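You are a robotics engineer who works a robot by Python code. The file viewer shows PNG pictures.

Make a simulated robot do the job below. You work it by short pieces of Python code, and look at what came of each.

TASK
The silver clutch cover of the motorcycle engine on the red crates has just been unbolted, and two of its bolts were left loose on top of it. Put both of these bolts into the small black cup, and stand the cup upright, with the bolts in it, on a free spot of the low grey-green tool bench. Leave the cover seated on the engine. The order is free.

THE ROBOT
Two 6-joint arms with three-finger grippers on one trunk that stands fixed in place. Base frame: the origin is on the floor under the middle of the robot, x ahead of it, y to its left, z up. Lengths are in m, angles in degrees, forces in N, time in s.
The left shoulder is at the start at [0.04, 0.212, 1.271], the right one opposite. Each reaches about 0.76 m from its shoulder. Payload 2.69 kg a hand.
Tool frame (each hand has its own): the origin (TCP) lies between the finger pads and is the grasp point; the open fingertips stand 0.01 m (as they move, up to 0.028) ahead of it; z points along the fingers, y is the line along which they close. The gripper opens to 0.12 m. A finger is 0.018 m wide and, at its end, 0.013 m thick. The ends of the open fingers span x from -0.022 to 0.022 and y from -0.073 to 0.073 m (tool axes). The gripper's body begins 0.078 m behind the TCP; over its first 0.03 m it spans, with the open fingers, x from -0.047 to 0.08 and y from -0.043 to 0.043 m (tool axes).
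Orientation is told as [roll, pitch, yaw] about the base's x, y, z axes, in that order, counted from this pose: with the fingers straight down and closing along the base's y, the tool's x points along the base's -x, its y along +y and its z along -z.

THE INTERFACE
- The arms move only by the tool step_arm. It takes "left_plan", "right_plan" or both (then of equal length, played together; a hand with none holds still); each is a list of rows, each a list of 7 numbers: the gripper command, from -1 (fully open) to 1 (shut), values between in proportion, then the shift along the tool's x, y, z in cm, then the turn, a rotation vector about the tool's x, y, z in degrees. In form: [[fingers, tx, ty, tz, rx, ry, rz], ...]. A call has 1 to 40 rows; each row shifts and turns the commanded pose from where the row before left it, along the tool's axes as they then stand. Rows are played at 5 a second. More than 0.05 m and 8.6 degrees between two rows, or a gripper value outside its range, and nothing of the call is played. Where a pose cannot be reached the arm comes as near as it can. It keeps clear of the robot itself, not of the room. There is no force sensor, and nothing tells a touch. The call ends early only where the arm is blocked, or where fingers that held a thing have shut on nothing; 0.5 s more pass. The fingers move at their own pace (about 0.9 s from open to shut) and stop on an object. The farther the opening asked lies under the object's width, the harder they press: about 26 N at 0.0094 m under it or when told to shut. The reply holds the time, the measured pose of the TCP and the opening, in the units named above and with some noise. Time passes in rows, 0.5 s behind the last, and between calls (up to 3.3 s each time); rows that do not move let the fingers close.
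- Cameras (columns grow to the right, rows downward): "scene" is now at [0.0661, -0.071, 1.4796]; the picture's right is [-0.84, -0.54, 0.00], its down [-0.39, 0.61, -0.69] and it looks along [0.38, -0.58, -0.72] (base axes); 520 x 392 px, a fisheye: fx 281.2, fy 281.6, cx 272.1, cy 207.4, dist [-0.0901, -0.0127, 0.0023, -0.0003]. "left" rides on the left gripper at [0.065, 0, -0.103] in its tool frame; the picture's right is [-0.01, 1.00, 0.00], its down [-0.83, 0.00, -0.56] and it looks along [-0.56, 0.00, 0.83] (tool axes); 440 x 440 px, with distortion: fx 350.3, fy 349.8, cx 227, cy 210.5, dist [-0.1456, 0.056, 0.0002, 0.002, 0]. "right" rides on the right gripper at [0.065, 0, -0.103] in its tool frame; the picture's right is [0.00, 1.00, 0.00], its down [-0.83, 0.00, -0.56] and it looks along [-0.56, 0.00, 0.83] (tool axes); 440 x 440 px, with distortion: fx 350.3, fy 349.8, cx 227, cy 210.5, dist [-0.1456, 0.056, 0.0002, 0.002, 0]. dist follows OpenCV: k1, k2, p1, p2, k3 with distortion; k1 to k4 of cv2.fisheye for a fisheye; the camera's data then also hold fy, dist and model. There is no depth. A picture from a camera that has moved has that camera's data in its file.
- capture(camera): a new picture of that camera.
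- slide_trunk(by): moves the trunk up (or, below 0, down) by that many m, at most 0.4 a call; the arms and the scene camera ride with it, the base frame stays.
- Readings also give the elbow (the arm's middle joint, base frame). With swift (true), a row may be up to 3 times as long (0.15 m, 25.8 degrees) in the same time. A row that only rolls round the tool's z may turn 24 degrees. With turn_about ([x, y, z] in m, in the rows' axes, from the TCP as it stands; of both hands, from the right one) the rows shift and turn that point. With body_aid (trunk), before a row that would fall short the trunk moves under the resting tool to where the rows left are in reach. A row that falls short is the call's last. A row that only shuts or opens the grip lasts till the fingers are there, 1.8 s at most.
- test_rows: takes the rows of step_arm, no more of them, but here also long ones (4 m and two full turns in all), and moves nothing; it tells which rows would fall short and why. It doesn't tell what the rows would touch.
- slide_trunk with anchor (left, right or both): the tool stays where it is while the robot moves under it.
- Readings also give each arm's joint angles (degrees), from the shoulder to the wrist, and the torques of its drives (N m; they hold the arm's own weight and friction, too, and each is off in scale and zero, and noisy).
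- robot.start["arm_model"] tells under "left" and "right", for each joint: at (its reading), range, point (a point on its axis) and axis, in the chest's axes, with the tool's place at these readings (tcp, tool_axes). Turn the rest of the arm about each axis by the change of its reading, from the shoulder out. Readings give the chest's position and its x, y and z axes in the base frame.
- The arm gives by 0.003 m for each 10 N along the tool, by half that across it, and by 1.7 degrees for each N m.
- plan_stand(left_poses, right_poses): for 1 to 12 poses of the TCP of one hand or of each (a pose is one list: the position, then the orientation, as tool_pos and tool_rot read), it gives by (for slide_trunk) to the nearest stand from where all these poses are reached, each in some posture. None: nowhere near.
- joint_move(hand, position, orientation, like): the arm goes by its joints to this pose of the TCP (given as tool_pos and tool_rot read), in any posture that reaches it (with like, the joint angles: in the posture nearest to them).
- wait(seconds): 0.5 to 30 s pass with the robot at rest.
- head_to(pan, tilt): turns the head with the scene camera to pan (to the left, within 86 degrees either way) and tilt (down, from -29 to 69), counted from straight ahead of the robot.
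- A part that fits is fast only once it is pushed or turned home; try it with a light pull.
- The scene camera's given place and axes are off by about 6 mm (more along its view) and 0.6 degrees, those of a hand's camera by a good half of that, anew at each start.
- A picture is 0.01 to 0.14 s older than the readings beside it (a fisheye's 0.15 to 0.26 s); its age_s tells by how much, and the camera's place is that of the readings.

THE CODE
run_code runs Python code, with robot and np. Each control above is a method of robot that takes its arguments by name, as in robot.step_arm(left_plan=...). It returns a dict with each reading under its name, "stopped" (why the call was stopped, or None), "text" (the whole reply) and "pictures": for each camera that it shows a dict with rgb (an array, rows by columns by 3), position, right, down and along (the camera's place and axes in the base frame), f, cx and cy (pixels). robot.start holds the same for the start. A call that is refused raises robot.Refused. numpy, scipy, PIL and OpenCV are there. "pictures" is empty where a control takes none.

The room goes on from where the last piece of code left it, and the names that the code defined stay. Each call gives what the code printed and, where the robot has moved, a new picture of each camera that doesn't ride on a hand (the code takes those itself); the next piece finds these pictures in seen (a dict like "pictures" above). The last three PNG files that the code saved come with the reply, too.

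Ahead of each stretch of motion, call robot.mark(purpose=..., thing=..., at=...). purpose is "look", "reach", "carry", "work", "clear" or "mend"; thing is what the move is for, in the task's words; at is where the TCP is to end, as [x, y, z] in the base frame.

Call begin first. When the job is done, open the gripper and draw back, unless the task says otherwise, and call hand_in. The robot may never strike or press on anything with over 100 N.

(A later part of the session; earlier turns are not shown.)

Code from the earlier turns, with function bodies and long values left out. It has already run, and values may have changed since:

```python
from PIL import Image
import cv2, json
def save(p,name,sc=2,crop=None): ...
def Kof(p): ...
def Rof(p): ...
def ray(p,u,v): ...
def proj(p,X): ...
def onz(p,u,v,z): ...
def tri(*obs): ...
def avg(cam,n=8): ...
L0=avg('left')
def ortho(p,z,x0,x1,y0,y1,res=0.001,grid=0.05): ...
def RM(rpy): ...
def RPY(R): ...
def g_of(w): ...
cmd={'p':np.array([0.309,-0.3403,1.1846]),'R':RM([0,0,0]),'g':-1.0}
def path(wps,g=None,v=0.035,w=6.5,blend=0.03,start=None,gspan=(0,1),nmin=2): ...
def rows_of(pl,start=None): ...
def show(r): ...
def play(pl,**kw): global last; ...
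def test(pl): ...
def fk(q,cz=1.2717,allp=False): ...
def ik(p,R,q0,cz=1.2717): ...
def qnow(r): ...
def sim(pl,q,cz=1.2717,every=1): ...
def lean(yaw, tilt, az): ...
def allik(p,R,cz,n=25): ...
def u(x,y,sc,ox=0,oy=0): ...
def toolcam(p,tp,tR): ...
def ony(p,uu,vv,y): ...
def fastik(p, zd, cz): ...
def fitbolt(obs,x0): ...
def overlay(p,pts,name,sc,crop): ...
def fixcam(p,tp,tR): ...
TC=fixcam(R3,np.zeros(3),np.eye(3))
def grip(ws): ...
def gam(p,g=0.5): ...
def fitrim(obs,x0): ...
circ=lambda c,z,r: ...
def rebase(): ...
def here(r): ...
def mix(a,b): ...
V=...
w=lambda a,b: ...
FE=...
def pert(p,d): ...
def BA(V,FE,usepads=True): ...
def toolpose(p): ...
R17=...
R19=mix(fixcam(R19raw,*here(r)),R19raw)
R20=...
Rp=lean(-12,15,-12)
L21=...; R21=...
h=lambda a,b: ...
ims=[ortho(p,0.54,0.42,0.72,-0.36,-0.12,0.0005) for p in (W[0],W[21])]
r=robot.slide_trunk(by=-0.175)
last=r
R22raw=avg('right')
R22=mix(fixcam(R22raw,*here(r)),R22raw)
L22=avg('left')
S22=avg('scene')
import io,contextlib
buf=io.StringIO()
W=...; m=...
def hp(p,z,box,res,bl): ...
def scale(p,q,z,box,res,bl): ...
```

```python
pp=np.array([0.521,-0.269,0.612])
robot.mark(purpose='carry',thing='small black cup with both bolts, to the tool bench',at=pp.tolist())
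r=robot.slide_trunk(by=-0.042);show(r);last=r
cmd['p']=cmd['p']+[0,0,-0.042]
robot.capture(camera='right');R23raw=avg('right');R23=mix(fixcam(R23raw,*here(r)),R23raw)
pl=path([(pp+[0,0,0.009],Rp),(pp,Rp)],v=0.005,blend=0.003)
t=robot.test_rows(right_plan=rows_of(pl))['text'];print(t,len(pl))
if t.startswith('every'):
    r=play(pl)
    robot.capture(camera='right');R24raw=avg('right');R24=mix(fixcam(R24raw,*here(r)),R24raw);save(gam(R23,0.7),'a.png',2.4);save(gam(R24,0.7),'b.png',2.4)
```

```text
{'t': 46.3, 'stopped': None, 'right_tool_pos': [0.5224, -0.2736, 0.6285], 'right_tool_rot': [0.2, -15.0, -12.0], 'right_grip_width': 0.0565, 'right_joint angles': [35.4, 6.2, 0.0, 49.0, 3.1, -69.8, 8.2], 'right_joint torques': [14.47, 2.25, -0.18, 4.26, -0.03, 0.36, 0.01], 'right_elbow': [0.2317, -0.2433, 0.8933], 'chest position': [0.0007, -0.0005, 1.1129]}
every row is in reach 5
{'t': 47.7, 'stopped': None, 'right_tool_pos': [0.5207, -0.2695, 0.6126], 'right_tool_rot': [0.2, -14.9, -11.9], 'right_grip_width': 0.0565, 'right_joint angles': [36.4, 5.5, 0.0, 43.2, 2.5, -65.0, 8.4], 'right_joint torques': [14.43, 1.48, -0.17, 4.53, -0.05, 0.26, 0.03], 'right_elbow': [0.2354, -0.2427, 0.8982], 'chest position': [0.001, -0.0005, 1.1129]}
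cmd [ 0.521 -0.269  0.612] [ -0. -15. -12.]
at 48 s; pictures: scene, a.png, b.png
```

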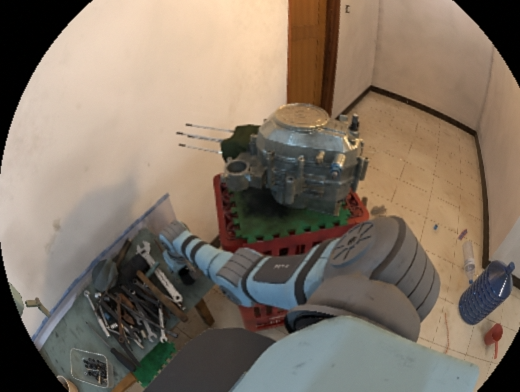

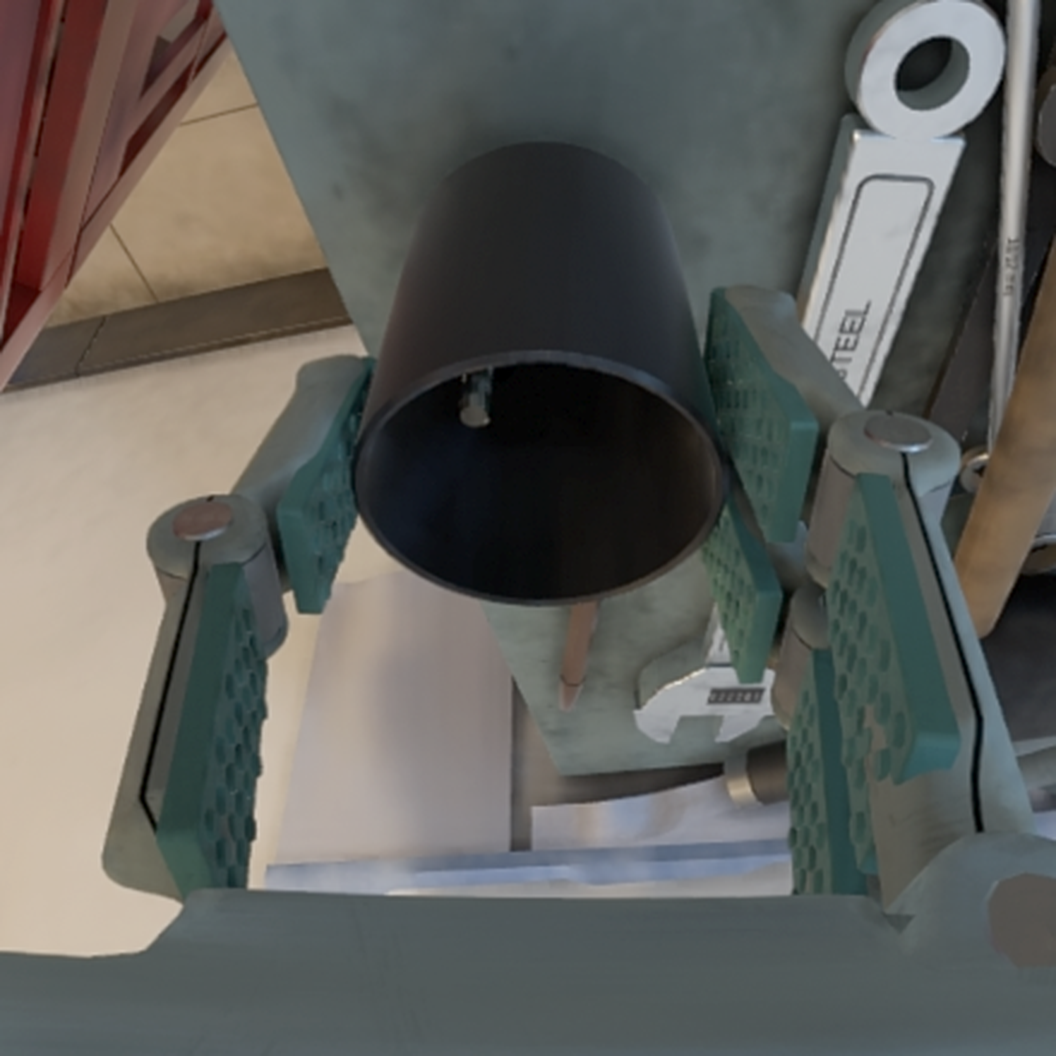

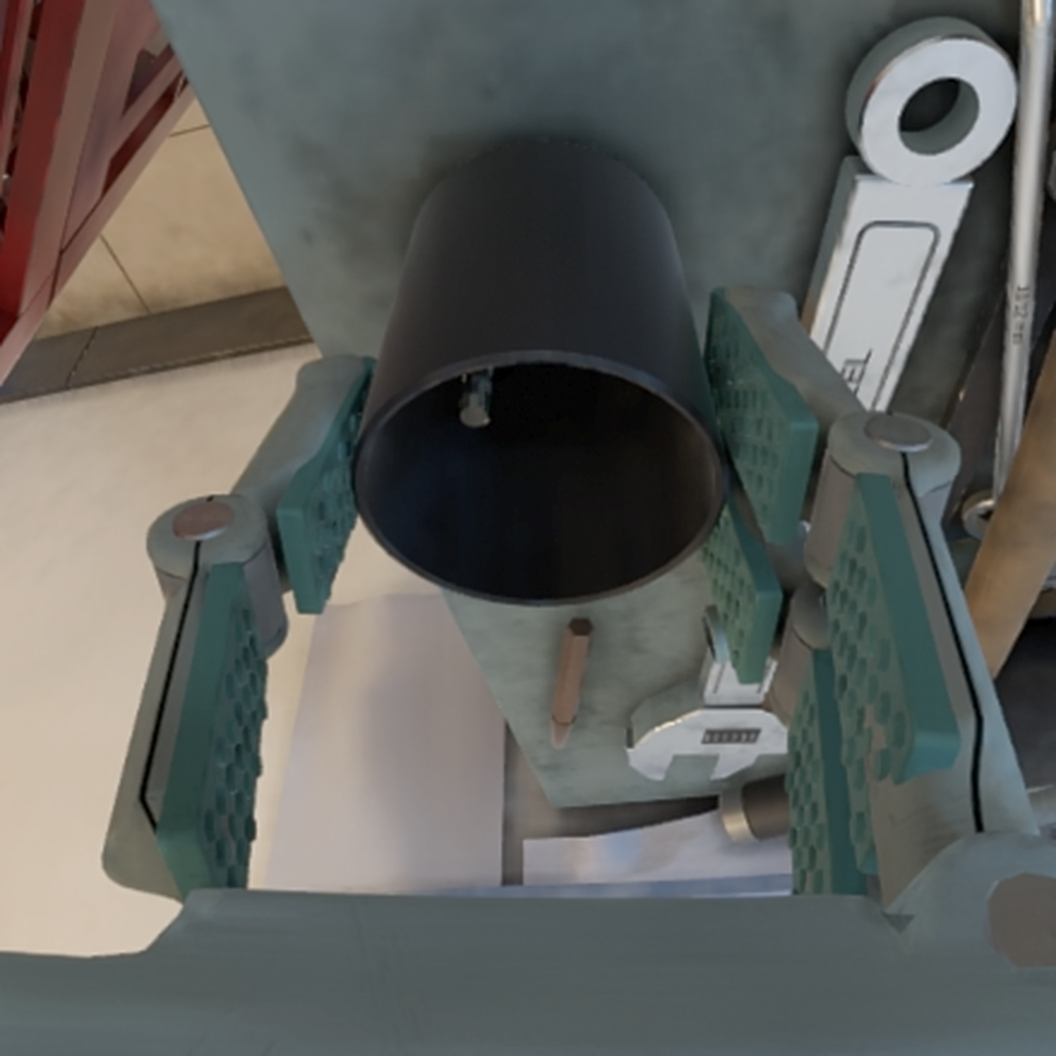

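```python
for i in range(3):
    r=play([(cmd['p']-[0,0,0.003],Rp,cmd['g'])])
    tq=r['right_joint torques']
    if tq[0]<12.8 or tq[3]<3.7 or r['stopped']: print('touch');break
robot.capture(camera='right');R25=avg('right');save(gam(R25,0.7),'b.png',2.4)
```

```text
{'t': 48.3, 'stopped': None, 'right_tool_pos': [0.5208, -0.2699, 0.6095], 'right_tool_rot': [0.2, -14.9, -11.9], 'right_grip_width': 0.0565, 'right_joint angles': [36.9, 5.4, 0.0, 41.5, 2.5, -63.7, 8.3], 'right_joint torques': [15.46, 2.46, -0.08, 4.2, 0.03, 0.37, -0.04], 'right_elbow': [0.2352, -0.239, 0.8973], 'chest position': [0.001, -0.0004, 1.1129]}
cmd [ 0.521 -0.269  0.609] [ -0. -15. -12.]
{'t': 48.7, 'stopped': None, 'right_tool_pos': [0.5208, -0.2706, 0.6067], 'right_tool_rot': [0.2, -14.9, -12.0], 'right_grip_width': 0.0565, 'right_joint angles': [36.9, 5.5, 0.0, 40.8, 2.5, -63.1, 8.2], 'right_joint torques': [15.01, 2.2, -0.14, 4.59, -0.07, 0.25, 0.01], 'right_elbow': [0.2352, -0.239, 0.8973], 'chest position': [0.001, -0.0005, 1.1129]}
cmd [ 0.521 -0.269  0.606] [ -0. -15. -12.]
{'t': 49.2, 'stopped': None, 'right_tool_pos': [0.5209, -0.2706, 0.6063], 'right_tool_rot': [0.1, -14.9, -11.9], 'right_grip_width': 0.0565, 'right_joint angles': [37.5, 5.4, 0.0, 39.5, 2.3, -62.4, 8.2], 'right_joint torques': [13.33, 1.41, -0.23, 3.38, -0.04, 0.37, -0.03], 'right_elbow': [0.2411, -0.2394, 0.8988], 'chest position': [-0.0005, -0.0004, 1.1128]}
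cmd [ 0.521 -0.269  0.603] [ -0. -15. -12.]
touch
at 49 s; pictures: scene, b.png
```

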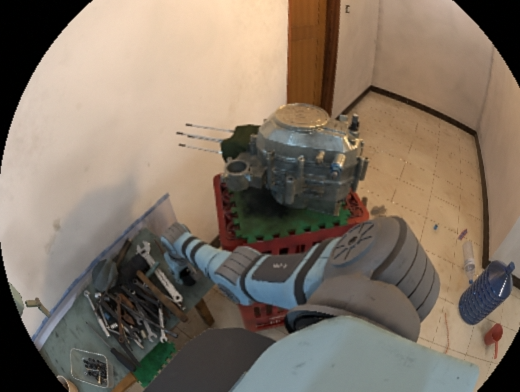

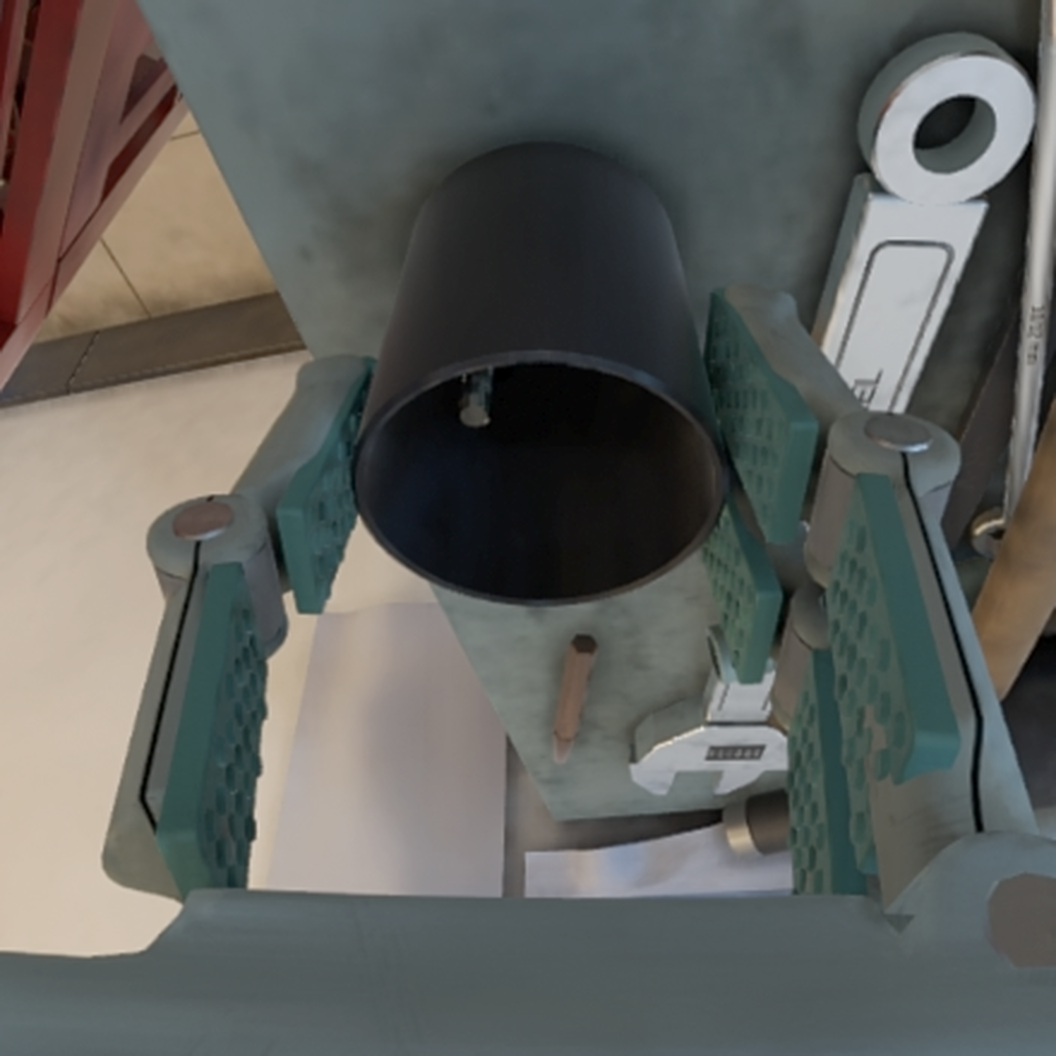

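```python
up=np.array([0.521,-0.269,0.76])
robot.mark(purpose='clear',thing='small black cup on the tool bench',at=up.tolist())
op=[(cmd['p'],Rp,g_of(x)) for x in (0.062,0.08,0.08)]
pl=op+path([(cmd['p']+[-0.004,0,0.05],Rp),(up,lean(-12,0,-12))],v=0.03,blend=0.02,start=dict(p=cmd['p'],R=Rp,g=g_of(0.08)))
t=robot.test_rows(right_plan=rows_of(pl))['text'];print(t,len(pl))
if t.startswith('every'):
    r=play(pl)
    robot.capture(camera='right');R26=avg('right',12);save(gam(R26,0.7),'a.png',2.2);save(gam(R26,0.45),'b.png',7,(155,0,295,140))
    S26=avg('scene');save(S26,'c.png',3.2,(40,80,390,392))
```

```text
every row is in reach 10
{'t': 52.1, 'stopped': None, 'right_tool_pos': [0.5202, -0.2691, 0.7597], 'right_tool_rot': [0.2, 0.0, -12.1], 'right_grip_width': 0.0795, 'right_joint angles': [50.7, 7.2, 0.0, 52.7, 4.9, -103.7, 7.6], 'right_joint torques': [17.04, 1.22, -0.25, 4.34, -0.03, 0.06, -0.06], 'right_elbow': [0.2855, -0.2497, 0.9519], 'chest position': [0.0004, -0.0002, 1.1138]}
cmd [ 0.521 -0.269  0.76 ] [  0.   0. -12.]
at 52 s; pictures: scene, a.png, b.png, c.png
```

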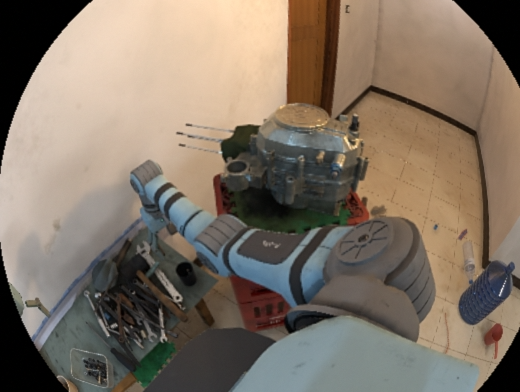

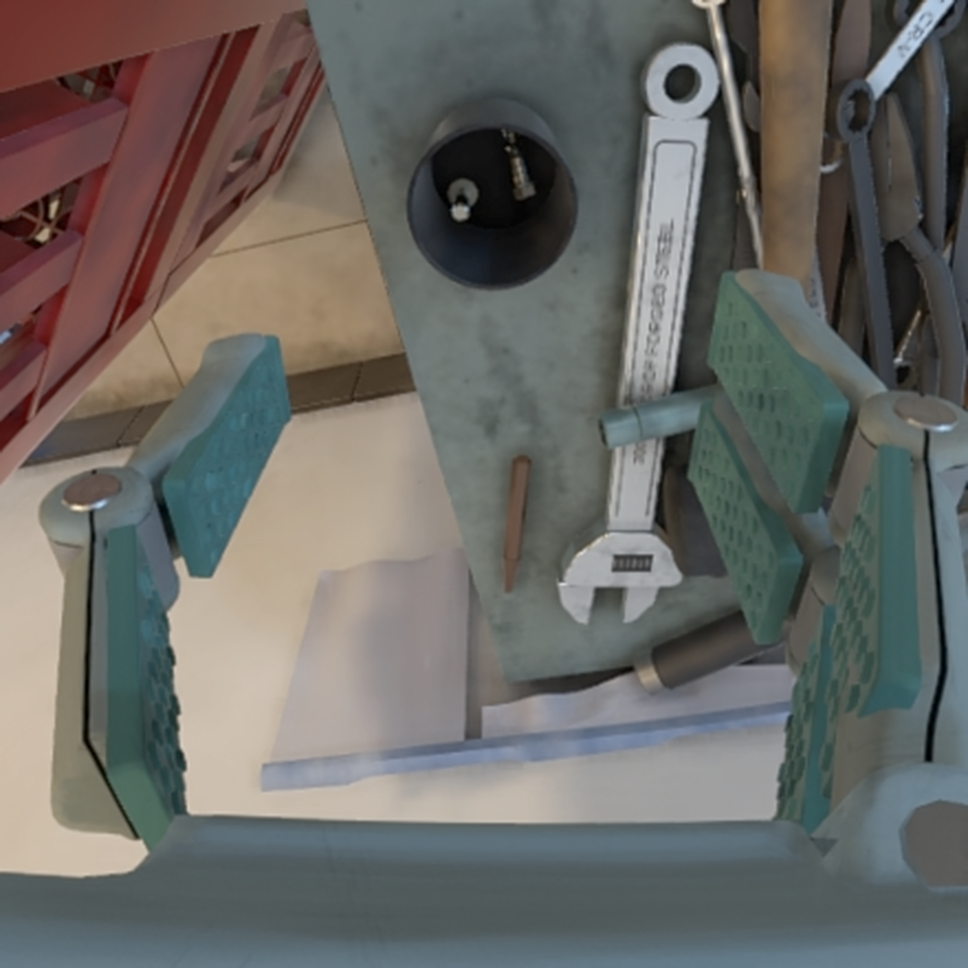

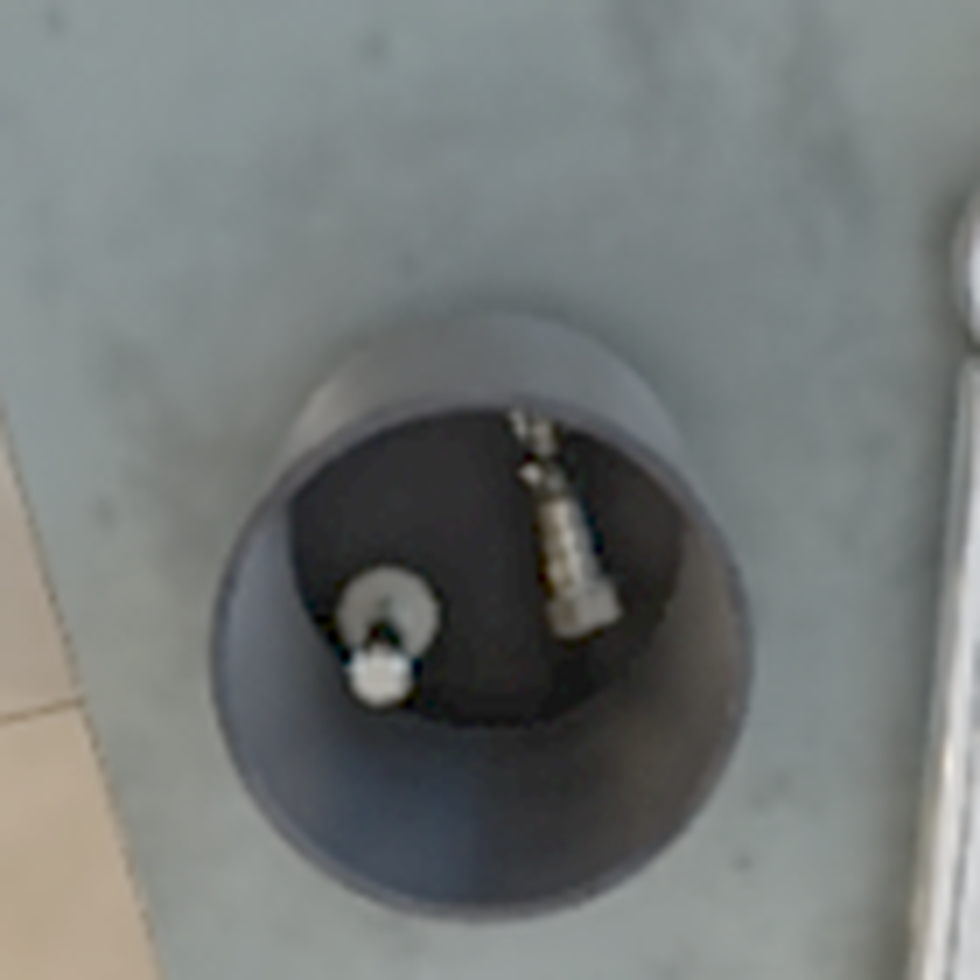

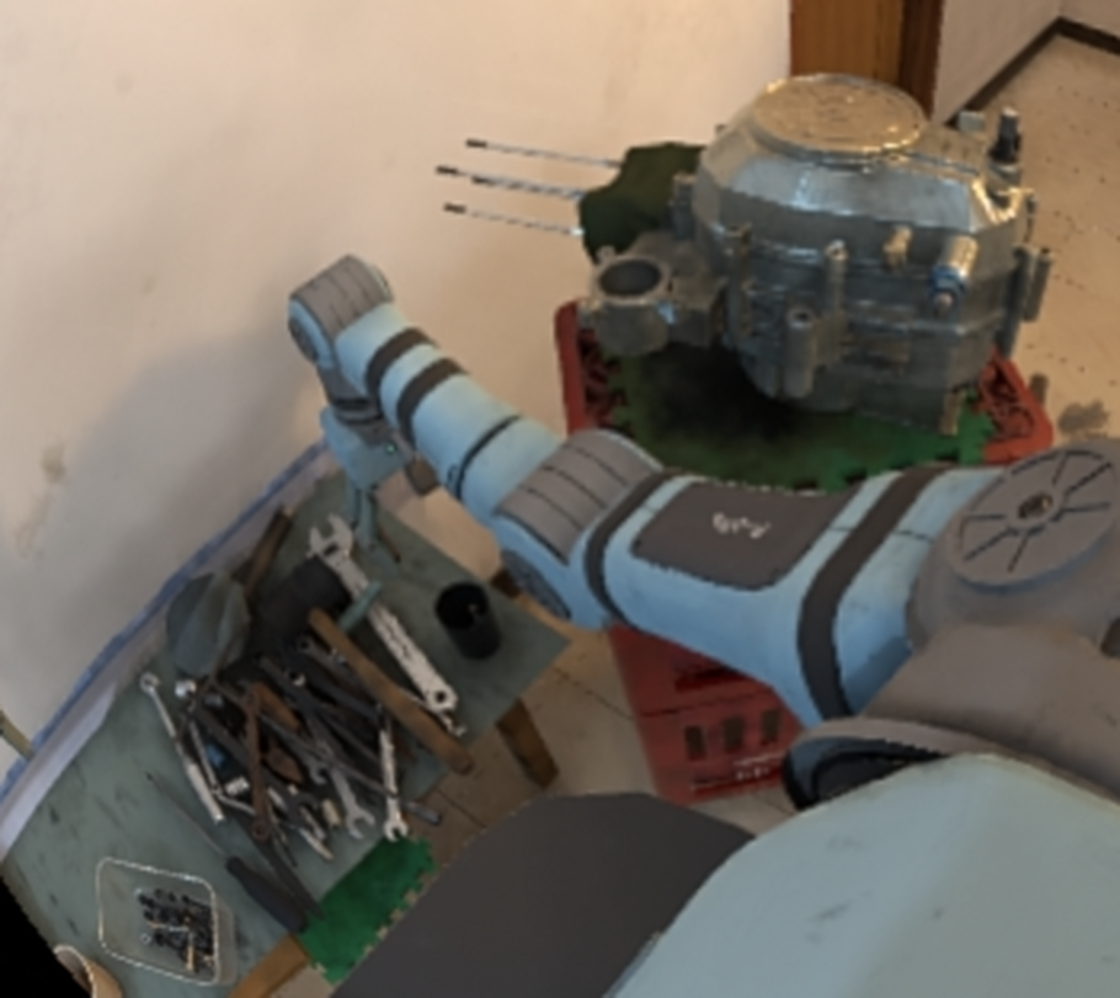

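Request:
hand_in()

```text
Handed in.
```

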